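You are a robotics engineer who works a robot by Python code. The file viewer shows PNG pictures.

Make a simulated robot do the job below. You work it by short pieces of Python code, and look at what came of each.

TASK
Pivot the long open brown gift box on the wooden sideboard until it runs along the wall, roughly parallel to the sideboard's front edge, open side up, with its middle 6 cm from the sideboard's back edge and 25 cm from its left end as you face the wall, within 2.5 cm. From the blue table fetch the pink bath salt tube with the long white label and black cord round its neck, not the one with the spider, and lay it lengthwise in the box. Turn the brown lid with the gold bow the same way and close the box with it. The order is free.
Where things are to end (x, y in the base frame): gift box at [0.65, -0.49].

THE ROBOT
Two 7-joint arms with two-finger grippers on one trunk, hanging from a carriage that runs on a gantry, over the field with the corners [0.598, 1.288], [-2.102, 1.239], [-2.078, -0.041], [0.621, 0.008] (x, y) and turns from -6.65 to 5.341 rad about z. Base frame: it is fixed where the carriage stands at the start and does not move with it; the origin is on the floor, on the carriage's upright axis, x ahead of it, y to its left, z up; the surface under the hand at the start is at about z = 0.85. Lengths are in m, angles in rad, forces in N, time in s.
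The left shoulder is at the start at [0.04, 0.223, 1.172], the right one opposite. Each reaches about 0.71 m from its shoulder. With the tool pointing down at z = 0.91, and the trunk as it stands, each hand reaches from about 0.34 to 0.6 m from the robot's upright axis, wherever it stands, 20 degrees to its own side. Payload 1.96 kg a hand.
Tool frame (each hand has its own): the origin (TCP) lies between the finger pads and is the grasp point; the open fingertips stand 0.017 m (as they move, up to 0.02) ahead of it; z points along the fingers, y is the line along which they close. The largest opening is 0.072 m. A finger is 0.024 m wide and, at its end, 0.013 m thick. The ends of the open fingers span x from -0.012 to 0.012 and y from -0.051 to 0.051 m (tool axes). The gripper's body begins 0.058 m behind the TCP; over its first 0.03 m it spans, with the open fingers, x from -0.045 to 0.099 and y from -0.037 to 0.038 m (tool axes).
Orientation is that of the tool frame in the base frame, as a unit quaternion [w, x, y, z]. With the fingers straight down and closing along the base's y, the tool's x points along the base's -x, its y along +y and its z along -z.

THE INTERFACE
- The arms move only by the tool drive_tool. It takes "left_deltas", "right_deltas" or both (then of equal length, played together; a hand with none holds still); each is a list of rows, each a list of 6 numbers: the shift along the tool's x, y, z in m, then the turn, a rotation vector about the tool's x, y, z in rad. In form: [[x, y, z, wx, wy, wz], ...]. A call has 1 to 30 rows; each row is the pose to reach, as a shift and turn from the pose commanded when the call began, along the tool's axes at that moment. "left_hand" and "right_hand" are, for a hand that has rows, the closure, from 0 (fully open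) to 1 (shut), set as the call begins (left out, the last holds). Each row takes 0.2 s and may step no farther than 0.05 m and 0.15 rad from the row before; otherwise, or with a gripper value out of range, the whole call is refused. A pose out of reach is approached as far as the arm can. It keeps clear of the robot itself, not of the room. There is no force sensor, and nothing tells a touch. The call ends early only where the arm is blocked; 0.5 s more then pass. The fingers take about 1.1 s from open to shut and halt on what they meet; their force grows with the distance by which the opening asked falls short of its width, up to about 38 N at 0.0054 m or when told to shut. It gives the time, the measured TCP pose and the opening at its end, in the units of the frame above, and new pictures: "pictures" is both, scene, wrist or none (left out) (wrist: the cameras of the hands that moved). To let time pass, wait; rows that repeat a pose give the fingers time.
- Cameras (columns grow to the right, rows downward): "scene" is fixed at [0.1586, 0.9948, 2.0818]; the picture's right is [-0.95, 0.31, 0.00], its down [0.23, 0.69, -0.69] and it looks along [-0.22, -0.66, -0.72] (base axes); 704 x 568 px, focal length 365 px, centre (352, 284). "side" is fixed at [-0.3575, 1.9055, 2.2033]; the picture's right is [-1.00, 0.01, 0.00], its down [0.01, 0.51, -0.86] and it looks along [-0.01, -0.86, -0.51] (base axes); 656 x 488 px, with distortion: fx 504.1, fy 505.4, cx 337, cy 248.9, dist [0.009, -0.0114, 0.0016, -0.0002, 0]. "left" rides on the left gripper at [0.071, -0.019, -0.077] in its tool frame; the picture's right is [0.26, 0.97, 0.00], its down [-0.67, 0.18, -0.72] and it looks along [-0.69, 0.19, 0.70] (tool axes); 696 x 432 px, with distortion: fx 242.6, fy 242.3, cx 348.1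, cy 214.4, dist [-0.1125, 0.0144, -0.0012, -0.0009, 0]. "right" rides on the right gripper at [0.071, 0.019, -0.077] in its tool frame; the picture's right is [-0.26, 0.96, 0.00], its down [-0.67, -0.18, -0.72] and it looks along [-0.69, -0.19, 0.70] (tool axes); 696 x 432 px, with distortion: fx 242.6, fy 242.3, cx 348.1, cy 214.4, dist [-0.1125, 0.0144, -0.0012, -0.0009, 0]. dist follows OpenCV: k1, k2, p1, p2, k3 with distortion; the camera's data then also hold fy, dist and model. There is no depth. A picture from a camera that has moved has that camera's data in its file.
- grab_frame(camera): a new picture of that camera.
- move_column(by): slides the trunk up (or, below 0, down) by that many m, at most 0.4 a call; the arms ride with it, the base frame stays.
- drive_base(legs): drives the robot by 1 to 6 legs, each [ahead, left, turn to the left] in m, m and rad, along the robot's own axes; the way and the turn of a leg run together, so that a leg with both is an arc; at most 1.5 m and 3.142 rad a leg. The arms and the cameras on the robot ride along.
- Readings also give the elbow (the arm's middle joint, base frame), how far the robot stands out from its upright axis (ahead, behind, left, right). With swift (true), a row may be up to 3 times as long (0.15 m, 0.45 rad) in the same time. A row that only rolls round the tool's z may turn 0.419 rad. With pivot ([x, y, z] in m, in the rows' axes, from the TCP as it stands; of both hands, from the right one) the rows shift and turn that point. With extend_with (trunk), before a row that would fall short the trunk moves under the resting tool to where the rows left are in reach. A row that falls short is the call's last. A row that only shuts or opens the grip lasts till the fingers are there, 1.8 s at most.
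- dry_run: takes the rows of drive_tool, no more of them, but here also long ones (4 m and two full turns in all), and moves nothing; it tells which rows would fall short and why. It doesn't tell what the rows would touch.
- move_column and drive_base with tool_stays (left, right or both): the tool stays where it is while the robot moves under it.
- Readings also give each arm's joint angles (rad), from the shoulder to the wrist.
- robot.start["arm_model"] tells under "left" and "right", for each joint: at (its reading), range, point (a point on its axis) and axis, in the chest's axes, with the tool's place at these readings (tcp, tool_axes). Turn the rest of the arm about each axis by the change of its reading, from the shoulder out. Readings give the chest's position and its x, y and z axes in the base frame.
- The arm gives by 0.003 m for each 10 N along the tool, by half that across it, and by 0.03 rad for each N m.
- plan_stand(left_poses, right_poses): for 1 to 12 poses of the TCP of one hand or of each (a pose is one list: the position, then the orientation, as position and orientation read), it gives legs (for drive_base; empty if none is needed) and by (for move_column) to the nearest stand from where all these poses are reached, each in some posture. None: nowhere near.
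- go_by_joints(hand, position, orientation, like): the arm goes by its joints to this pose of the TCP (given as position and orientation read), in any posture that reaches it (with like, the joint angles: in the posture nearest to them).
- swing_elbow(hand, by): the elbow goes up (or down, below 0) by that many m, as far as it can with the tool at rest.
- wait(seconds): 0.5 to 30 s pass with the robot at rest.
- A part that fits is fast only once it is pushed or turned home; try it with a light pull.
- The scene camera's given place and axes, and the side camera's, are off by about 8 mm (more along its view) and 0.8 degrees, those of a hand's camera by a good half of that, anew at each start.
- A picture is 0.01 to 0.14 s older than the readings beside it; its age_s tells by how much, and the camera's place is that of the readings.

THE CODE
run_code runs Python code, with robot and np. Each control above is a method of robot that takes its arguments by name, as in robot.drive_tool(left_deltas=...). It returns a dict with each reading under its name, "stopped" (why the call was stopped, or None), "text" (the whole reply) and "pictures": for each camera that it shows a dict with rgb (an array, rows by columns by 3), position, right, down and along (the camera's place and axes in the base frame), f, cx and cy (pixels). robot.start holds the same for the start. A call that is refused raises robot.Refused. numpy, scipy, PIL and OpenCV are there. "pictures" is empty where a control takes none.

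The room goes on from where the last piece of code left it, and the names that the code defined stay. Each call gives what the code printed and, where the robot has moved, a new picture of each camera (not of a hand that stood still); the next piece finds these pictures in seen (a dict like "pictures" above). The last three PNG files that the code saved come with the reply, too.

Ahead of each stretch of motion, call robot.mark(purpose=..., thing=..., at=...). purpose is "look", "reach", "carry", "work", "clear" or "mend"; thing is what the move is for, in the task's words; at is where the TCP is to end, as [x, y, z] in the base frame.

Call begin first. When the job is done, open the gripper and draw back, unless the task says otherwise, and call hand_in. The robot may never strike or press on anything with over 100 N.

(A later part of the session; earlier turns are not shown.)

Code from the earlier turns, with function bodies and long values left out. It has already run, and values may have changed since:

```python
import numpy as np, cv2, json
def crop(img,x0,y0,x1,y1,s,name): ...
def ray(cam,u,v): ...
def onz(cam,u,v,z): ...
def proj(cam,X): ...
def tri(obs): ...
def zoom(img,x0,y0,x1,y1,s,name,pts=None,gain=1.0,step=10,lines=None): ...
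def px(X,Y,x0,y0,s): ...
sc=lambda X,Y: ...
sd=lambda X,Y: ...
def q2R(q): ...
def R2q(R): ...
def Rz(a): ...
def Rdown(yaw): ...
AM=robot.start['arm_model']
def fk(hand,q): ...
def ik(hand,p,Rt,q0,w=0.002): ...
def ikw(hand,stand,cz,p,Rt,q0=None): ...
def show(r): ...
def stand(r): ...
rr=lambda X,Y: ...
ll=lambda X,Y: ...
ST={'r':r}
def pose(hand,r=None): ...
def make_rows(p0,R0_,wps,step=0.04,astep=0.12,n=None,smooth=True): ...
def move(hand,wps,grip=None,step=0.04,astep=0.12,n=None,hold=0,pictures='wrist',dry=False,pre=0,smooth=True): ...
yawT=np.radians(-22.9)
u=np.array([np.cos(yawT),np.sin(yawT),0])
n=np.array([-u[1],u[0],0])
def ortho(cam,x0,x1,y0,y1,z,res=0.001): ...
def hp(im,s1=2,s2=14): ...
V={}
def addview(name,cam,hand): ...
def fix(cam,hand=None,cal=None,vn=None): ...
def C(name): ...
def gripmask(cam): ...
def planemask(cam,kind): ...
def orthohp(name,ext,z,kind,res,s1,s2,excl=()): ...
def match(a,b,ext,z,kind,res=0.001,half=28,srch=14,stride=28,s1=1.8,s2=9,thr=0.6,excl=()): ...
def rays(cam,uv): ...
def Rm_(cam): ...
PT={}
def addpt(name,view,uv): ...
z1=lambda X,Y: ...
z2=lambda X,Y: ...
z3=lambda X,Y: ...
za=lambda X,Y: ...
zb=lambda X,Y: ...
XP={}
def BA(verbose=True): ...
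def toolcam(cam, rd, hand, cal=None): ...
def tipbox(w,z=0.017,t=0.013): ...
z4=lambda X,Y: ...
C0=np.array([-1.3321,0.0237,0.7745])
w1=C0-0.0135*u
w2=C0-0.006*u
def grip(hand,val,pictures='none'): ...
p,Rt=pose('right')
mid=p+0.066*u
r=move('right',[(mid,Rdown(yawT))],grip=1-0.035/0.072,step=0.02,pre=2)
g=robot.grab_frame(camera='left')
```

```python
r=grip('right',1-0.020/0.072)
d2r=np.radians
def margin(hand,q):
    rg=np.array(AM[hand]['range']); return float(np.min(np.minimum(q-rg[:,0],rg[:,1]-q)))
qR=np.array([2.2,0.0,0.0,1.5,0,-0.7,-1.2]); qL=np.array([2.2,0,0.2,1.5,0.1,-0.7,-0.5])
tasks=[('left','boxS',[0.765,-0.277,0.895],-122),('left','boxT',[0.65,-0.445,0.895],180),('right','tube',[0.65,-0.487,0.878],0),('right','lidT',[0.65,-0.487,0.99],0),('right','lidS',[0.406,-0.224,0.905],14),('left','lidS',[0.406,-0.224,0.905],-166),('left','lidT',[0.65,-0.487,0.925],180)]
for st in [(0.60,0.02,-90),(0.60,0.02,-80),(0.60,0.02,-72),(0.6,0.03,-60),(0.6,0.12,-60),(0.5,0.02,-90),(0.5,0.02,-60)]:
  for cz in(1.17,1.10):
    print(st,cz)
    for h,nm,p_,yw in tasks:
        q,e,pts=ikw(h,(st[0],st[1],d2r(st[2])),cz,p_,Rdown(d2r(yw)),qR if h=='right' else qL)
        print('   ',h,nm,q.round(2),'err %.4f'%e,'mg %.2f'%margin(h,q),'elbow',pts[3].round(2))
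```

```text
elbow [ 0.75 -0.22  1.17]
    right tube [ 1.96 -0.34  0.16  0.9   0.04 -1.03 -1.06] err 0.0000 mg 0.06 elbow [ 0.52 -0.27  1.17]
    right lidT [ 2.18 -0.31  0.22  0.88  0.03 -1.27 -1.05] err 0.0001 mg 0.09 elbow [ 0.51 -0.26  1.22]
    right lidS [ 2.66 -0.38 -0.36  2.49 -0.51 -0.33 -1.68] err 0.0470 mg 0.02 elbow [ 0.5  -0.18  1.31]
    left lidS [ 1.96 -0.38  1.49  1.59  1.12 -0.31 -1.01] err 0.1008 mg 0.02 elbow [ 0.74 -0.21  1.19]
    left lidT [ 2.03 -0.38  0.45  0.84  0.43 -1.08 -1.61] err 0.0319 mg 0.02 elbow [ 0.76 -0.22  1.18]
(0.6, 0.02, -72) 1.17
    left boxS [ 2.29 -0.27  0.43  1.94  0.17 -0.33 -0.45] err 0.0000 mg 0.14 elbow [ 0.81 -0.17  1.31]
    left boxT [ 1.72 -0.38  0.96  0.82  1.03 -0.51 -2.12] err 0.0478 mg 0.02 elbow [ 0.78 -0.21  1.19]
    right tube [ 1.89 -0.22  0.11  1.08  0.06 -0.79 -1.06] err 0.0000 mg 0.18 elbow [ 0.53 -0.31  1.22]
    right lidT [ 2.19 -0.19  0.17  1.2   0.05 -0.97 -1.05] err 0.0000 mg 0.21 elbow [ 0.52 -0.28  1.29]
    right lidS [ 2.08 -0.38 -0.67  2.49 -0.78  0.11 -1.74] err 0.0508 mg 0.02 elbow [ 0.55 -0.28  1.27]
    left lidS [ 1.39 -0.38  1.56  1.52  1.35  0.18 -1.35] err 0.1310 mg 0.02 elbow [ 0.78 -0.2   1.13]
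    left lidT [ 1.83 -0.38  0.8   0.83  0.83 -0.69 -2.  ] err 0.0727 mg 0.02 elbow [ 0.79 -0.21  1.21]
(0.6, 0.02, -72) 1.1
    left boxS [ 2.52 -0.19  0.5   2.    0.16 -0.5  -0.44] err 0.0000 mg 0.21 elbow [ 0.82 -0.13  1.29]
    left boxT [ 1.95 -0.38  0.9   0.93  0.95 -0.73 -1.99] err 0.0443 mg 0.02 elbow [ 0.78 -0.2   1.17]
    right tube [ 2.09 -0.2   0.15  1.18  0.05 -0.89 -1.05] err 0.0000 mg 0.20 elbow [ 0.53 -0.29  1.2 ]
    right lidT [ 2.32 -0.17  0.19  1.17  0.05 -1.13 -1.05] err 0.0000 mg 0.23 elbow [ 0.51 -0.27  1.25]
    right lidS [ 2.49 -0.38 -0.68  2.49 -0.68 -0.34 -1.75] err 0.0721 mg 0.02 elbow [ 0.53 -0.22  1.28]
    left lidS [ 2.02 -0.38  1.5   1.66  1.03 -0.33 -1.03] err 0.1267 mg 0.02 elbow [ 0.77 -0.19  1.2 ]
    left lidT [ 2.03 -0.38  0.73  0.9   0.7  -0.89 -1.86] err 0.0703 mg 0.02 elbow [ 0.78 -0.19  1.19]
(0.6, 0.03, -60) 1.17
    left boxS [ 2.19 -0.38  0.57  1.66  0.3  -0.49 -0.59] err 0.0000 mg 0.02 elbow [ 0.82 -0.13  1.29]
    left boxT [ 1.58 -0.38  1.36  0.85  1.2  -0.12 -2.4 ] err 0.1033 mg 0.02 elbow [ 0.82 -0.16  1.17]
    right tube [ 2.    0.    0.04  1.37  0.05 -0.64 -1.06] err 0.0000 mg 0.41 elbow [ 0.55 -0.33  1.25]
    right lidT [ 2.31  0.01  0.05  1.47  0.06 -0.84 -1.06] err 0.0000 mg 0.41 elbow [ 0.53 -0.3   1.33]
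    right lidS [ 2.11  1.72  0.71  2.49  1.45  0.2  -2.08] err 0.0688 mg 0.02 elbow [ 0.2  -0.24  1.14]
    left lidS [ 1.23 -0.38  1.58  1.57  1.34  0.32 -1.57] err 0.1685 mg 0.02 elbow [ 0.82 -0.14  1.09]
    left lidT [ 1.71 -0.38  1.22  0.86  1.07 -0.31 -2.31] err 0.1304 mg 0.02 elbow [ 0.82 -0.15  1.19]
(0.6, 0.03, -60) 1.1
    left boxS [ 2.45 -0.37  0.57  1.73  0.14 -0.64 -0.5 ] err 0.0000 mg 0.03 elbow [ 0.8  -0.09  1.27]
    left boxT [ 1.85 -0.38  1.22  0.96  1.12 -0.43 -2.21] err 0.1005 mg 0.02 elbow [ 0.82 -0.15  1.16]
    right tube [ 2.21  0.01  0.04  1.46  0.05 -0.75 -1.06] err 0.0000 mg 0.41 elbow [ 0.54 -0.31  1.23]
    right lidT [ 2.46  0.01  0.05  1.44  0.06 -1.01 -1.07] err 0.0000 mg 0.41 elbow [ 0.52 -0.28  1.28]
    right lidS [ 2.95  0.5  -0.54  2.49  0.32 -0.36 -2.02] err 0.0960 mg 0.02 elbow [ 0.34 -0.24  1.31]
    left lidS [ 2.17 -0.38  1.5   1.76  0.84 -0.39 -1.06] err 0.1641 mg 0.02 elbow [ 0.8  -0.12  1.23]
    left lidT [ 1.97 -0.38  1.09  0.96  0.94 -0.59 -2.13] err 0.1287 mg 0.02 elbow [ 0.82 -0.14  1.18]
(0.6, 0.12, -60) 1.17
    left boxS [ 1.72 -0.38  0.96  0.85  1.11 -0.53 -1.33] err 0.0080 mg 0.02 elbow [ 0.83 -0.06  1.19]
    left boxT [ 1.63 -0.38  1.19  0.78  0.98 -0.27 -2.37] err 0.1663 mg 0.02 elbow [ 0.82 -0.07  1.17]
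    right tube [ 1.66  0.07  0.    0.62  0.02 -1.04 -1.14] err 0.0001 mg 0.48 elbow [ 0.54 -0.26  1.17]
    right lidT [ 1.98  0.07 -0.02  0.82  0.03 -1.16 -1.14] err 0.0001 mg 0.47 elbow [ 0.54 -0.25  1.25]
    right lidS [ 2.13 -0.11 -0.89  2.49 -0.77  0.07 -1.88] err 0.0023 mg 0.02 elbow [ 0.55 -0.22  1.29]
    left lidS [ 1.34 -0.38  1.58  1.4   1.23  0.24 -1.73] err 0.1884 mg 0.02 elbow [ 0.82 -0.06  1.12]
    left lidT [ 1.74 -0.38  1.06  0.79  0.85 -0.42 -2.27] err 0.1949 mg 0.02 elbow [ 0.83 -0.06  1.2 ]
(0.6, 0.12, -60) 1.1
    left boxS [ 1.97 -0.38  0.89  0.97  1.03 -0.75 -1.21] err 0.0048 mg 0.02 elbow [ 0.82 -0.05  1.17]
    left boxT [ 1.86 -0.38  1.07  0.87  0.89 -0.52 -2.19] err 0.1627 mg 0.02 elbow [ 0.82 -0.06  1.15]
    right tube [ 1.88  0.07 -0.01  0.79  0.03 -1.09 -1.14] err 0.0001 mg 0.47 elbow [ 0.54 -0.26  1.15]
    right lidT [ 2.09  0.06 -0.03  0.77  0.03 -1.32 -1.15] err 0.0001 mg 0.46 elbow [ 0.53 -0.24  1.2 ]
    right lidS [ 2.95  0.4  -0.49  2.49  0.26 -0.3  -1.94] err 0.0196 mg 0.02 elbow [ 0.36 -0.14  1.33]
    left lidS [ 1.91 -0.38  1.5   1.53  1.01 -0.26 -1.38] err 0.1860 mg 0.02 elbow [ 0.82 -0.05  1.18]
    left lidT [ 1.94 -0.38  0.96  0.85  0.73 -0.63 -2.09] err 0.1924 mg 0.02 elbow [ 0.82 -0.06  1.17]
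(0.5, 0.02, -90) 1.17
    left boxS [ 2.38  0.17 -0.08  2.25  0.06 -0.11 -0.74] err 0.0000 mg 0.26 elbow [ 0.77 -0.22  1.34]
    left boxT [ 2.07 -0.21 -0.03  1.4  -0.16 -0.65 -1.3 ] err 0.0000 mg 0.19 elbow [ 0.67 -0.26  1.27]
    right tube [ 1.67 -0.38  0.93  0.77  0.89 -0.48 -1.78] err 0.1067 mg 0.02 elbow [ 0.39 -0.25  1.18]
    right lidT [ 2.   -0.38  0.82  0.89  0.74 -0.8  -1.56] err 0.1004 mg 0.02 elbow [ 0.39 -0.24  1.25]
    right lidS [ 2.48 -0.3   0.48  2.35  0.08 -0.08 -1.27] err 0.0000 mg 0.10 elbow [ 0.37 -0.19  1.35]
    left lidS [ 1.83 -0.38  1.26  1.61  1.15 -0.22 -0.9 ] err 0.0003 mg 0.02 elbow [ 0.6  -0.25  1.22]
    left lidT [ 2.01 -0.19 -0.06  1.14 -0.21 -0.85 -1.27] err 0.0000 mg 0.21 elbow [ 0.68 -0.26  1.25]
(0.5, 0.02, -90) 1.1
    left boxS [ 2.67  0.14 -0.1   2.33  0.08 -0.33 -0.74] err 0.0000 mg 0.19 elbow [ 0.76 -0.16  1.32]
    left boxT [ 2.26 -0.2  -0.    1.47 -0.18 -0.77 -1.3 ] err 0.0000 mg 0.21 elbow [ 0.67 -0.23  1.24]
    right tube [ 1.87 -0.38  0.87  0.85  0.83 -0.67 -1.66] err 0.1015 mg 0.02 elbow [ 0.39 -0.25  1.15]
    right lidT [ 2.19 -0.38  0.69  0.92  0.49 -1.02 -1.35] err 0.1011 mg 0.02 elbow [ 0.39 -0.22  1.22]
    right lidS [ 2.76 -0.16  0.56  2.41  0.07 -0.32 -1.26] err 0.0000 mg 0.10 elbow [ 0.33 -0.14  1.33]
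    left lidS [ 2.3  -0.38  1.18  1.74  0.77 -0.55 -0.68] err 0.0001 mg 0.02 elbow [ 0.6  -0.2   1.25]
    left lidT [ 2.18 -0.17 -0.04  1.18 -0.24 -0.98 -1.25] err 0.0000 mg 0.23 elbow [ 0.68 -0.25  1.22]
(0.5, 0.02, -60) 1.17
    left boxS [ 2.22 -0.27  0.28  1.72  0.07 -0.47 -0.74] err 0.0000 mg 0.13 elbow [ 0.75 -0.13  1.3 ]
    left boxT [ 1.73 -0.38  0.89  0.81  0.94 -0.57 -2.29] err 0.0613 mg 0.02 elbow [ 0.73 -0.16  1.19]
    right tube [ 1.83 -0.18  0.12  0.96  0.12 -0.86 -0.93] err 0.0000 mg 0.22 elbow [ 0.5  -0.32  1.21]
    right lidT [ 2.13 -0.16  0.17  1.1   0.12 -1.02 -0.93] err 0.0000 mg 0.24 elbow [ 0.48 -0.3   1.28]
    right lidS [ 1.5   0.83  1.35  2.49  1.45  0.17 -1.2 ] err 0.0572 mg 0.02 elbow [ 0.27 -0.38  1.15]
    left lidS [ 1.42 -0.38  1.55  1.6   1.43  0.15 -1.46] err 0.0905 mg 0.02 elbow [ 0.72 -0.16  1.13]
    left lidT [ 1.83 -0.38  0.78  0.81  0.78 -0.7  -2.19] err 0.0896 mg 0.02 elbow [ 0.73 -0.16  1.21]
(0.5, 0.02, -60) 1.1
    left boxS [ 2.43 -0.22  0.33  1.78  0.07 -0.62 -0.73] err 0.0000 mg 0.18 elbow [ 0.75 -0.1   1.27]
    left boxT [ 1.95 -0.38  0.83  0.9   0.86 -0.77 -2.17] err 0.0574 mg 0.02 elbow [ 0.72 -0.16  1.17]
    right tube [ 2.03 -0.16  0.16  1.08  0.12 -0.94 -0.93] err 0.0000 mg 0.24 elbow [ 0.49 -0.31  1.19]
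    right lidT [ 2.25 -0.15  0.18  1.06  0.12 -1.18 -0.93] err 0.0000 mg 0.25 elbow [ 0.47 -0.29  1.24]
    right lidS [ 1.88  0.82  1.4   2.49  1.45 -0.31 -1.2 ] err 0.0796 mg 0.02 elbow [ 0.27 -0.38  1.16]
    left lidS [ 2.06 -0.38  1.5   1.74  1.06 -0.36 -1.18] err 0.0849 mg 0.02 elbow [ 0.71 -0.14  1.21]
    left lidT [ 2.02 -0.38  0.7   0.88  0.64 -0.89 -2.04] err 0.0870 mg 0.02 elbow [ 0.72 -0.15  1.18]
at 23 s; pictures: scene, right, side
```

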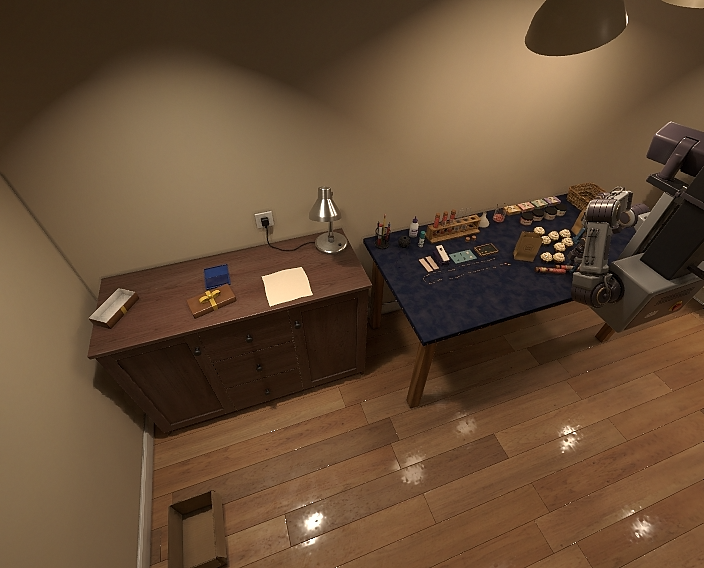

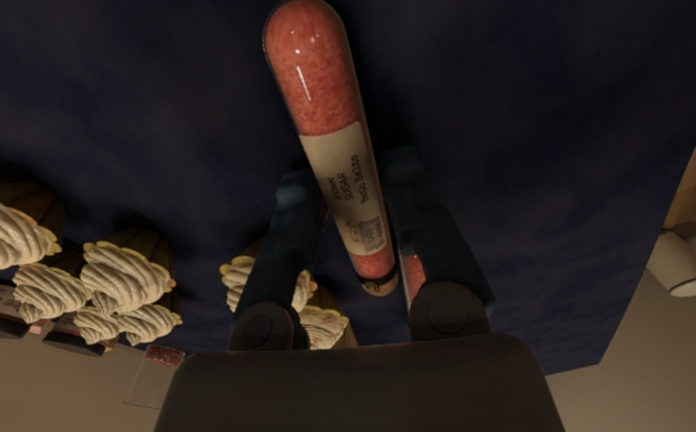

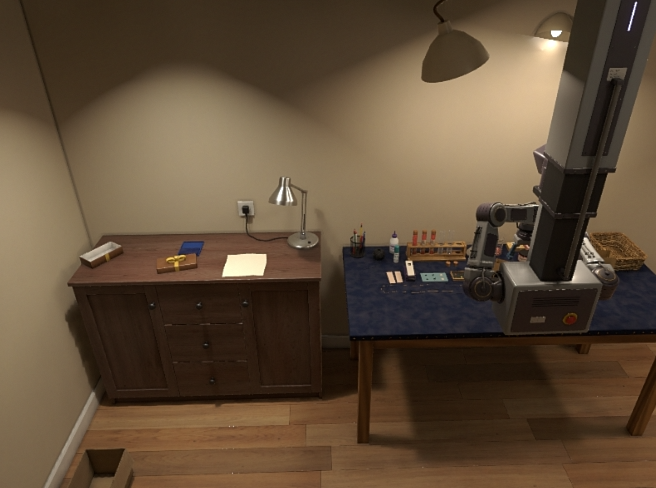

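```python
print(ST['r']['right_width'])
bc=np.array([0.801,-0.303]); ba=d2r(57)
def boxpt(c,a,lx,ly): return list(np.array(c)+Rz(a)[:2,:2]@[lx,ly])
for st in [(0.60,0.025,-82),(0.60,0.025,-78),(0.60,0.025,-75),(0.57,0.025,-76)]:
    print(st)
    tasks=[('right','tube',[0.65,-0.487,0.878],0),('right','tubeH',[0.65,-0.47,0.97],0)]
    for lx in(0.04,0.06):
        tasks+=[('left','boxS%.2f'%lx,boxpt(bc,ba,lx,.044)+[0.895],57-180),('left','boxT',boxpt([.65,-.487],0,lx,.044)+[0.895],180)]
    tasks+=[('left','endS',boxpt(bc,ba,.089,0)+[0.895],57-90),('left','endT',boxpt([.65,-.487],0,.089,0)+[0.895],-90)]
    for h,nm,p_,yw in tasks:
        q,e,pts=ikw(h,(st[0],st[1],d2r(st[2])),1.17,p_,Rdown(d2r(yw)),qR if h=='right' else qL)
        print('   ',h,nm,q.round(2),'err %.4f'%e,'mg %.2f'%margin(h,q),'elbow',pts[3].round(2))
for st in [(0.42,0.025,-90),(0.38,0.025,-90),(0.42,0.04,-100),(0.45,0.04,-105),(0.5,0.04,-110)]:
    print(st)
    for h,nm,p_,yw in [('left','lidS',[0.406,-0.224,0.905],-166),('left','lidSH',[0.406,-0.224,1.0],-166),('left','lidT',[0.65,-0.487,0.925],180),('left','lidTH',[0.65,-0.487,1.0],180)]:
        q,e,pts=ikw(h,(st[0],st[1],d2r(st[2])),1.17,p_,Rdown(d2r(yw)),qL)
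        print('   ',h,nm,q.round(2),'err %.4f'%e,'mg %.2f'%margin(h,q),'elbow',pts[3].round(2))
```

```text
0.0253
(0.6, 0.025, -82)
    right tube [ 1.66 -0.38  0.17  0.61  0.25 -1.03 -1.26] err 0.0052 mg 0.02 elbow [ 0.52 -0.27  1.16]
    right tubeH [ 2.03 -0.37  0.2   0.94  0.04 -1.06 -1.04] err 0.0000 mg 0.03 elbow [ 0.52 -0.26  1.25]
    left boxS0.04 [ 2.35 -0.09  0.3   2.23  0.15 -0.12 -0.46] err 0.0000 mg 0.28 elbow [ 0.82 -0.19  1.33]
    left boxT [ 1.92 -0.38  0.21  1.05  0.11 -0.85 -1.36] err 0.0001 mg 0.02 elbow [ 0.76 -0.23  1.23]
    left boxS0.06 [ 2.37 -0.07  0.27  2.31  0.14 -0.07 -0.49] err 0.0000 mg 0.21 elbow [ 0.83 -0.19  1.34]
    left boxT [ 1.95 -0.38  0.09  1.09 -0.08 -0.82 -1.26] err 0.0000 mg 0.02 elbow [ 0.76 -0.23  1.23]
    left endS [ 2.36  0.17  0.18  2.31  0.25 -0.06  0.85] err 0.0000 mg 0.20 elbow [ 0.89 -0.18  1.33]
    left endT [ 1.72 -0.3   0.17  0.67  0.25 -1.03 -0.04] err 0.0001 mg 0.10 elbow [ 0.78 -0.24  1.18]
(0.6, 0.025, -78)
    right tube [ 1.76 -0.33  0.09  0.8   0.05 -0.94 -1.07] err 0.0001 mg 0.08 elbow [ 0.53 -0.28  1.19]
    right tubeH [ 2.1  -0.3   0.2   1.09  0.05 -0.98 -1.04] err 0.0000 mg 0.10 elbow [ 0.52 -0.27  1.27]
    left boxS0.04 [ 2.34 -0.14  0.34  2.17  0.15 -0.17 -0.48] err 0.0000 mg 0.26 elbow [ 0.82 -0.18  1.33]
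    left boxT [ 1.78 -0.38  0.54  0.8   0.71 -0.84 -1.87] err 0.0048 mg 0.02 elbow [ 0.77 -0.22  1.2 ]
    left boxS0.06 [ 2.36 -0.11  0.32  2.24  0.15 -0.12 -0.5 ] err 0.0000 mg 0.27 elbow [ 0.83 -0.17  1.33]
    left boxT [ 1.86 -0.38  0.32  0.93  0.32 -0.89 -1.58] err 0.0002 mg 0.02 elbow [ 0.77 -0.22  1.21]
    left endS [ 2.33  0.14  0.26  2.25  0.28 -0.11  0.84] err 0.0000 mg 0.27 elbow [ 0.9  -0.16  1.33]
    left endT [ 1.55 -0.38  0.02  0.33  0.08 -1.22  0.09] err 0.0005 mg 0.02 elbow [ 0.78 -0.22  1.14]
(0.6, 0.025, -75)
    right tube [ 1.82 -0.27  0.1   0.93  0.06 -0.88 -1.07] err 0.0000 mg 0.13 elbow [ 0.53 -0.29  1.2 ]
    right tubeH [ 2.14 -0.25  0.19  1.19  0.05 -0.94 -1.04] err 0.0000 mg 0.15 elbow [ 0.52 -0.27  1.28]
    left boxS0.04 [ 2.33 -0.18  0.37  2.12  0.15 -0.21 -0.49] err 0.0000 mg 0.23 elbow [ 0.82 -0.17  1.33]
    left boxT [ 1.77 -0.38  0.65  0.8   0.8  -0.77 -1.97] err 0.0189 mg 0.02 elbow [ 0.78 -0.21  1.19]
    left boxS0.06 [ 2.35 -0.15  0.35  2.2   0.15 -0.15 -0.51] err 0.0000 mg 0.25 elbow [ 0.83 -0.16  1.33]
    left boxT [ 1.77 -0.38  0.55  0.79  0.71 -0.83 -1.93] err 0.0101 mg 0.02 elbow [ 0.78 -0.21  1.19]
    left endS [ 2.31  0.11  0.31  2.2   0.3  -0.14  0.83] err 0.0000 mg 0.32 elbow [ 0.9  -0.15  1.33]
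    left endT [ 1.44 -0.38 -0.12  0.13 -0.27 -1.29  0.39] err 0.0122 mg 0.02 elbow [ 0.8  -0.21  1.11]
(0.57, 0.025, -76)
    right tube [ 1.7  -0.35  0.08  0.69  0.06 -1.   -1.02] err 0.0001 mg 0.05 elbow [ 0.51 -0.28  1.17]
    right tubeH [ 2.06 -0.33  0.21  1.01  0.07 -1.02 -1.  ] err 0.0000 mg 0.08 elbow [ 0.51 -0.27  1.26]
    left boxS0.04 [ 2.34 -0.1   0.27  2.15  0.13 -0.19 -0.58] err 0.0000 mg 0.30 elbow [ 0.81 -0.17  1.33]
    left boxT [ 1.79 -0.38  0.43  0.81  0.56 -0.89 -1.81] err 0.0011 mg 0.02 elbow [ 0.75 -0.22  1.2 ]
    left boxS0.06 [ 2.35 -0.07  0.25  2.22  0.12 -0.14 -0.61] err 0.0000 mg 0.29 elbow [ 0.82 -0.16  1.33]
    left boxT [ 1.87 -0.38  0.2   0.94  0.14 -0.9  -1.5 ] err 0.0001 mg 0.02 elbow [ 0.75 -0.21  1.21]
    left endS [ 2.33  0.18  0.21  2.2   0.28 -0.15  0.72] err 0.0000 mg 0.32 elbow [ 0.89 -0.15  1.33]
    left endT [ 1.49 -0.35 -0.02  0.23  0.02 -1.26  0.09] err 0.0027 mg 0.05 elbow [ 0.77 -0.22  1.12]
(0.42, 0.025, -90)
    left lidS [ 2.34 -0.38  0.81  2.02  0.37 -0.29 -0.61] err 0.0000 mg 0.02 elbow [ 0.53 -0.2   1.32]
    left lidSH [ 2.72 -0.28  0.86  2.09  0.18 -0.57 -0.53] err 0.0000 mg 0.12 elbow [ 0.55 -0.13  1.39]
    left lidT [ 2.   -0.05 -0.17  1.14 -0.26 -0.85 -1.4 ] err 0.0000 mg 0.35 elbow [ 0.64 -0.26  1.25]
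    left lidTH [ 2.18 -0.04 -0.16  1.18 -0.29 -0.98 -1.39] err 0.0000 mg 0.36 elbow [ 0.64 -0.24  1.3 ]
(0.38, 0.025, -90)
    left lidS [ 2.44 -0.38  0.68  2.16  0.19 -0.22 -0.63] err 0.0000 mg 0.02 elbow [ 0.49 -0.18  1.34]
    left lidSH [ 2.75 -0.19  0.79  2.22  0.17 -0.51 -0.61] err 0.0000 mg 0.21 elbow [ 0.53 -0.13  1.4 ]
    left lidT [ 1.99  0.03 -0.22  1.12 -0.29 -0.85 -1.46] err 0.0000 mg 0.43 elbow [ 0.62 -0.26  1.25]
    left lidTH [ 2.17  0.02 -0.23  1.16 -0.32 -0.99 -1.45] err 0.0000 mg 0.43 elbow [ 0.62 -0.25  1.29]
(0.42, 0.04, -100)
    left lidS [ 2.41 -0.35  0.64  2.13  0.2  -0.23 -0.5 ] err 0.0000 mg 0.05 elbow [ 0.5  -0.19  1.33]
    left lidSH [ 2.73 -0.18  0.75  2.19  0.18 -0.52 -0.49] err 0.0000 mg 0.22 elbow [ 0.55 -0.15  1.39]
    left lidT [ 2.08  0.11 -0.26  1.32 -0.24 -0.76 -1.45] err 0.0000 mg 0.51 elbow [ 0.63 -0.28  1.27]
    left lidTH [ 2.27  0.09 -0.29  1.36 -0.26 -0.9  -1.44] err 0.0000 mg 0.49 elbow [ 0.63 -0.26  1.32]
(0.45, 0.04, -105)
    left lidS [ 2.4  -0.35  0.65  2.1   0.21 -0.25 -0.42] err 0.0000 mg 0.05 elbow [ 0.51 -0.2   1.33]
    left lidSH [ 2.71 -0.19  0.76  2.16  0.19 -0.53 -0.4 ] err 0.0000 mg 0.21 elbow [ 0.56 -0.16  1.39]
    left lidT [ 2.14  0.13 -0.27  1.44 -0.21 -0.69 -1.43] err 0.0000 mg 0.53 elbow [ 0.64 -0.29  1.29]
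    left lidTH [ 2.34  0.11 -0.3   1.48 -0.22 -0.85 -1.43] err 0.0000 mg 0.51 elbow [ 0.64 -0.26  1.33]
(0.5, 0.04, -110)
    left lidS [ 2.36 -0.38  0.67  1.98  0.25 -0.33 -0.33] err 0.0000 mg 0.02 elbow [ 0.53 -0.21  1.32]
    left lidSH [ 2.66 -0.24  0.77  2.04  0.21 -0.59 -0.3 ] err 0.0000 mg 0.16 elbow [ 0.57 -0.17  1.38]
    left lidT [ 2.19  0.13 -0.25  1.54 -0.16 -0.65 -1.37] err 0.0000 mg 0.53 elbow [ 0.66 -0.3   1.3 ]
    left lidTH [ 2.39  0.1  -0.28  1.57 -0.17 -0.81 -1.37] err 0.0000 mg 0.50 elbow [ 0.66 -0.27  1.34]
at 23 s; pictures: none, as the robot has not moved
```

```python
p,Rt=pose('right')
robot.mark(purpose='carry',thing='pink bath salt tube with the long white label',at=[0.65,-0.487,0.88])
r=move('right',[(p+[0,0,0.03]-0.0015*n,Rdown(yawT)),(np.array([p[0]-0.005,p[1]+0.015,1.07]),Rdown(yawT))],step=0.036)
addview('R7',r['pictures']['right'],'right'); r7=r
g=robot.grab_frame(camera='left'); addview('L7',g['pictures']['left'],'left')
zoom(V['L7']['rgb'],130,40,310,170,8,'b.png',gain=1.6,pts=[PT[k]['L1'] for k in('sc','charm','bag')])
print(r['robot x, y, heading'],r['chest position'],r['stands out'])
```

```text
right 10 rows; stopped None pos [-1.3643  0.0492  1.0704] err [-0.0008  0.001   0.0004] rot err [ 0.002  -0.0004  0.001 ] w 0.0253 q [2.648, 0.016, -0.206, 1.74, -0.138, -0.911, -1.218] t 25.8
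right joints allow a turn about the tool's z of [4.887, -2.269]
[-1.1045, 0.4735, -1.537] [-1.0987, 0.4734, 1.1711] [0.459, 0.094, 0.279, 0.362]
at 26 s; pictures: scene, right, side, b.png
```

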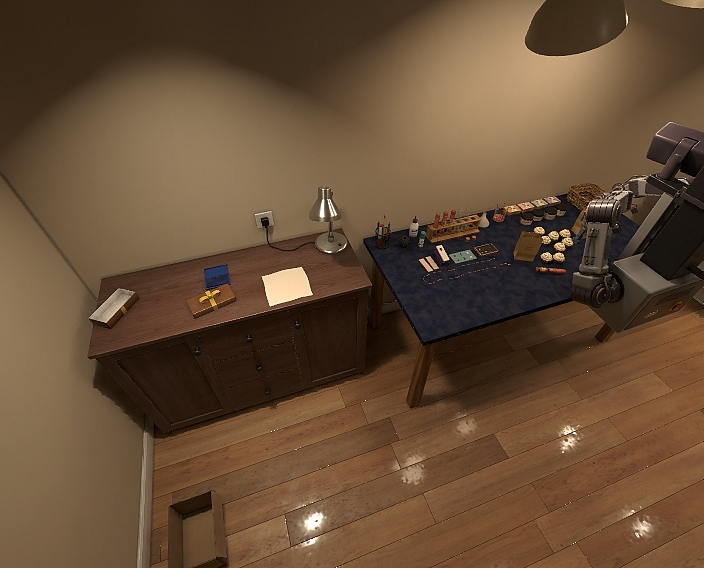

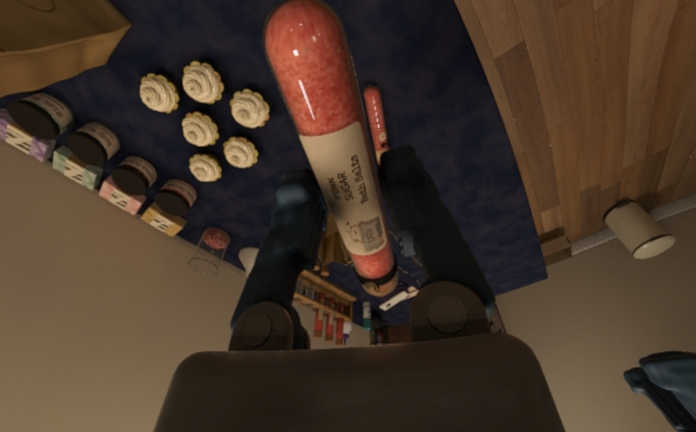

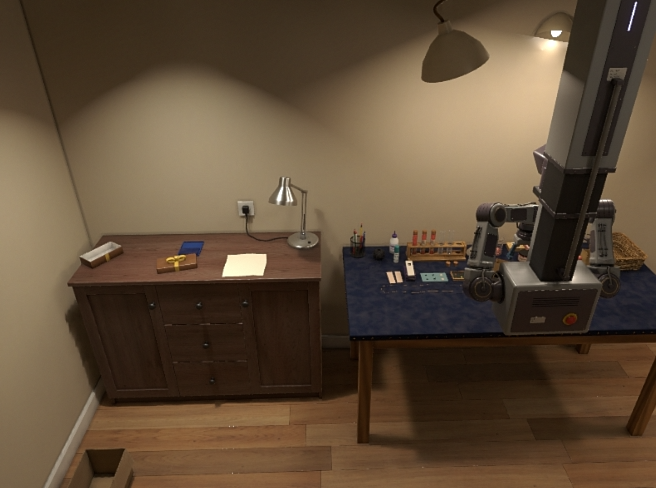

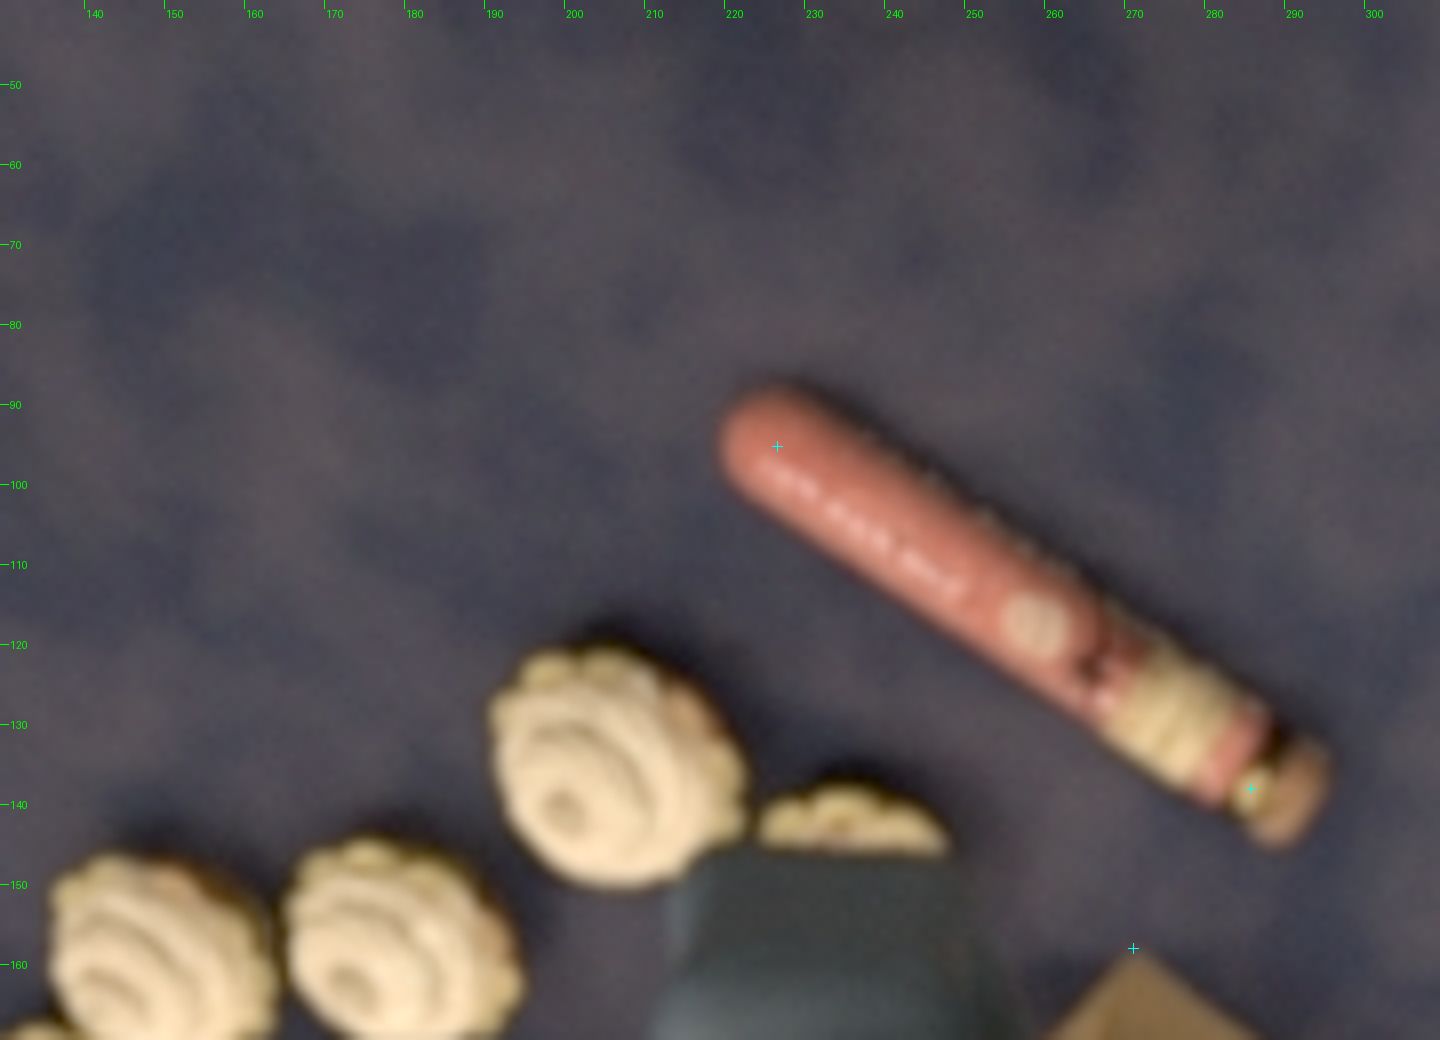

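```python
def leg(a,b):
    th=b[2]-a[2]; d=Rz(a[2])[:2,:2].T@(np.array(b[:2])-a[:2])
    if abs(th)>1e-6: d=Rz(-th/2)[:2,:2]@d*(th/2)/np.sin(th/2)
    return [float(d[0]),float(d[1]),float(th)]
def here(r=None):
    r=r or ST['r']; return stand(r)
def drive(stands,**kw):
    a=here(); legs=[]
    for b in stands: b=np.array(b,float); legs.append(leg(a,b)); a=b
    r=robot.drive_base(legs=legs,**kw); ST['r']=r
    print('legs',np.round(legs,3).tolist(),'stopped',r['stopped'],'stand',stand(r),r['robot x, y, heading'],{k:r[k] for k in r if k not in robot.start},'t',r['time']); return r
r=drive([(0.33,0.40,d2r(-88)),(0.50,0.045,d2r(-92))])
show(r)
```

```text
legs [[0.123, 1.425, 0.001], [0.355, 0.17, -0.07]] stopped None stand [ 0.5057  0.0359 -1.6094] [0.5074, 0.0369, -1.61] {} t 35.2
{'stopped': None, 'time': 35.2, 'left_position': [0.459, -0.2711, 1.1343], 'left_orientation': [0.001, 0.721, 0.693, 0.0], 'left_width': 0.0721, 'left_joint angles': [2.625, -0.119, 1.129, 1.6, 0.883, -1.023, 0.284], 'left_elbow': [0.6663, -0.1439, 1.3855], 'right_position': [0.2111, -0.3688, 1.07], 'right_orientation': [0.001, 0.234, 0.972, 0.001], 'right_width': 0.0253, 'right_joint angles': [2.648, 0.016, -0.206, 1.738, -0.138, -0.913, -1.218], 'right_elbow': [0.2654, -0.143, 1.3884], 'trunk travel left (down, up)': [-0.574, 0.266], 'robot x, y, heading': [0.5074, 0.0369, -1.61], 'stands out': [0.46, 0.094, 0.279, 0.362], 'chest position': [0.5057, 0.0359, 1.171]}
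at 35 s; pictures: scene, right, left, side
```

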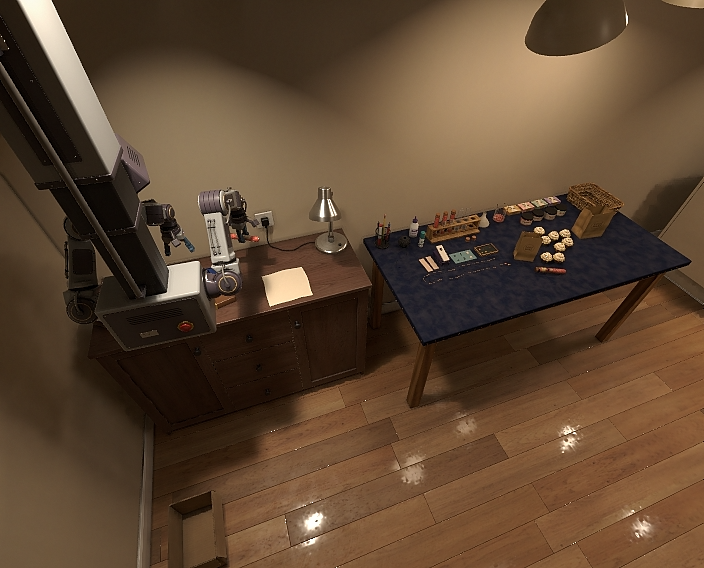

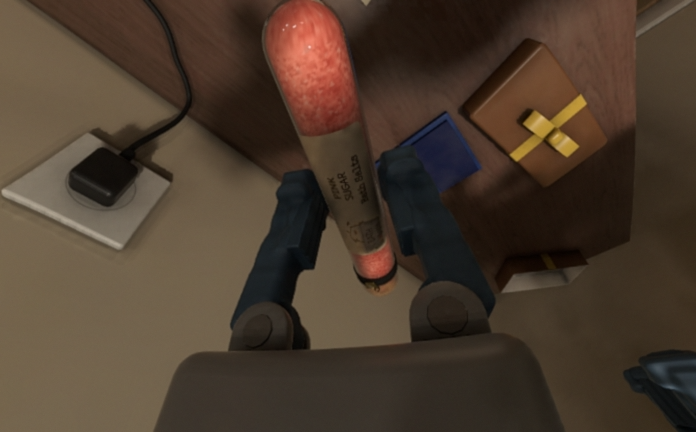

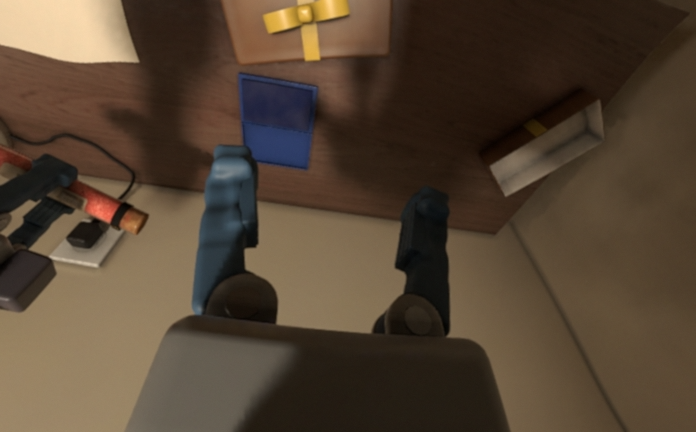

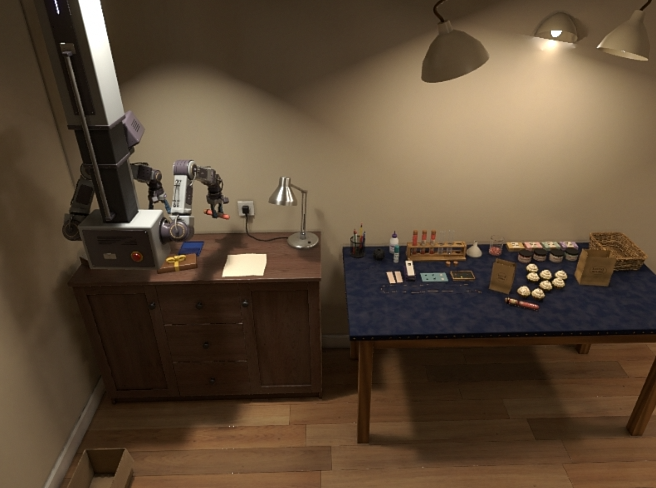

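```python
addview('L8',seen['left'],'left'); addview('R8',seen['right'],'right'); r8=r
ks=['sbBL','boxA','boxB','boxAb','bluecorner','bluecorner2','bluemid','bluemid2','spot','knot','rib1','rib2','bowknot']
XX=np.array([XP[k] for k in ks])
zoom(V['L8']['rgb'],460,0,696,250,5,'a.png',gain=2.0,pts=proj(C('L8'),XX))
zoom(V['L8']['rgb'],200,0,440,230,5,'b.png',gain=1.7,pts=proj(C('L8'),XX))
zoom(V['R8']['rgb'],400,20,660,310,5,'c.png',gain=1.7,pts=proj(C('R8'),XX))
```

```text
at 35 s; pictures: a.png, b.png, c.png
```

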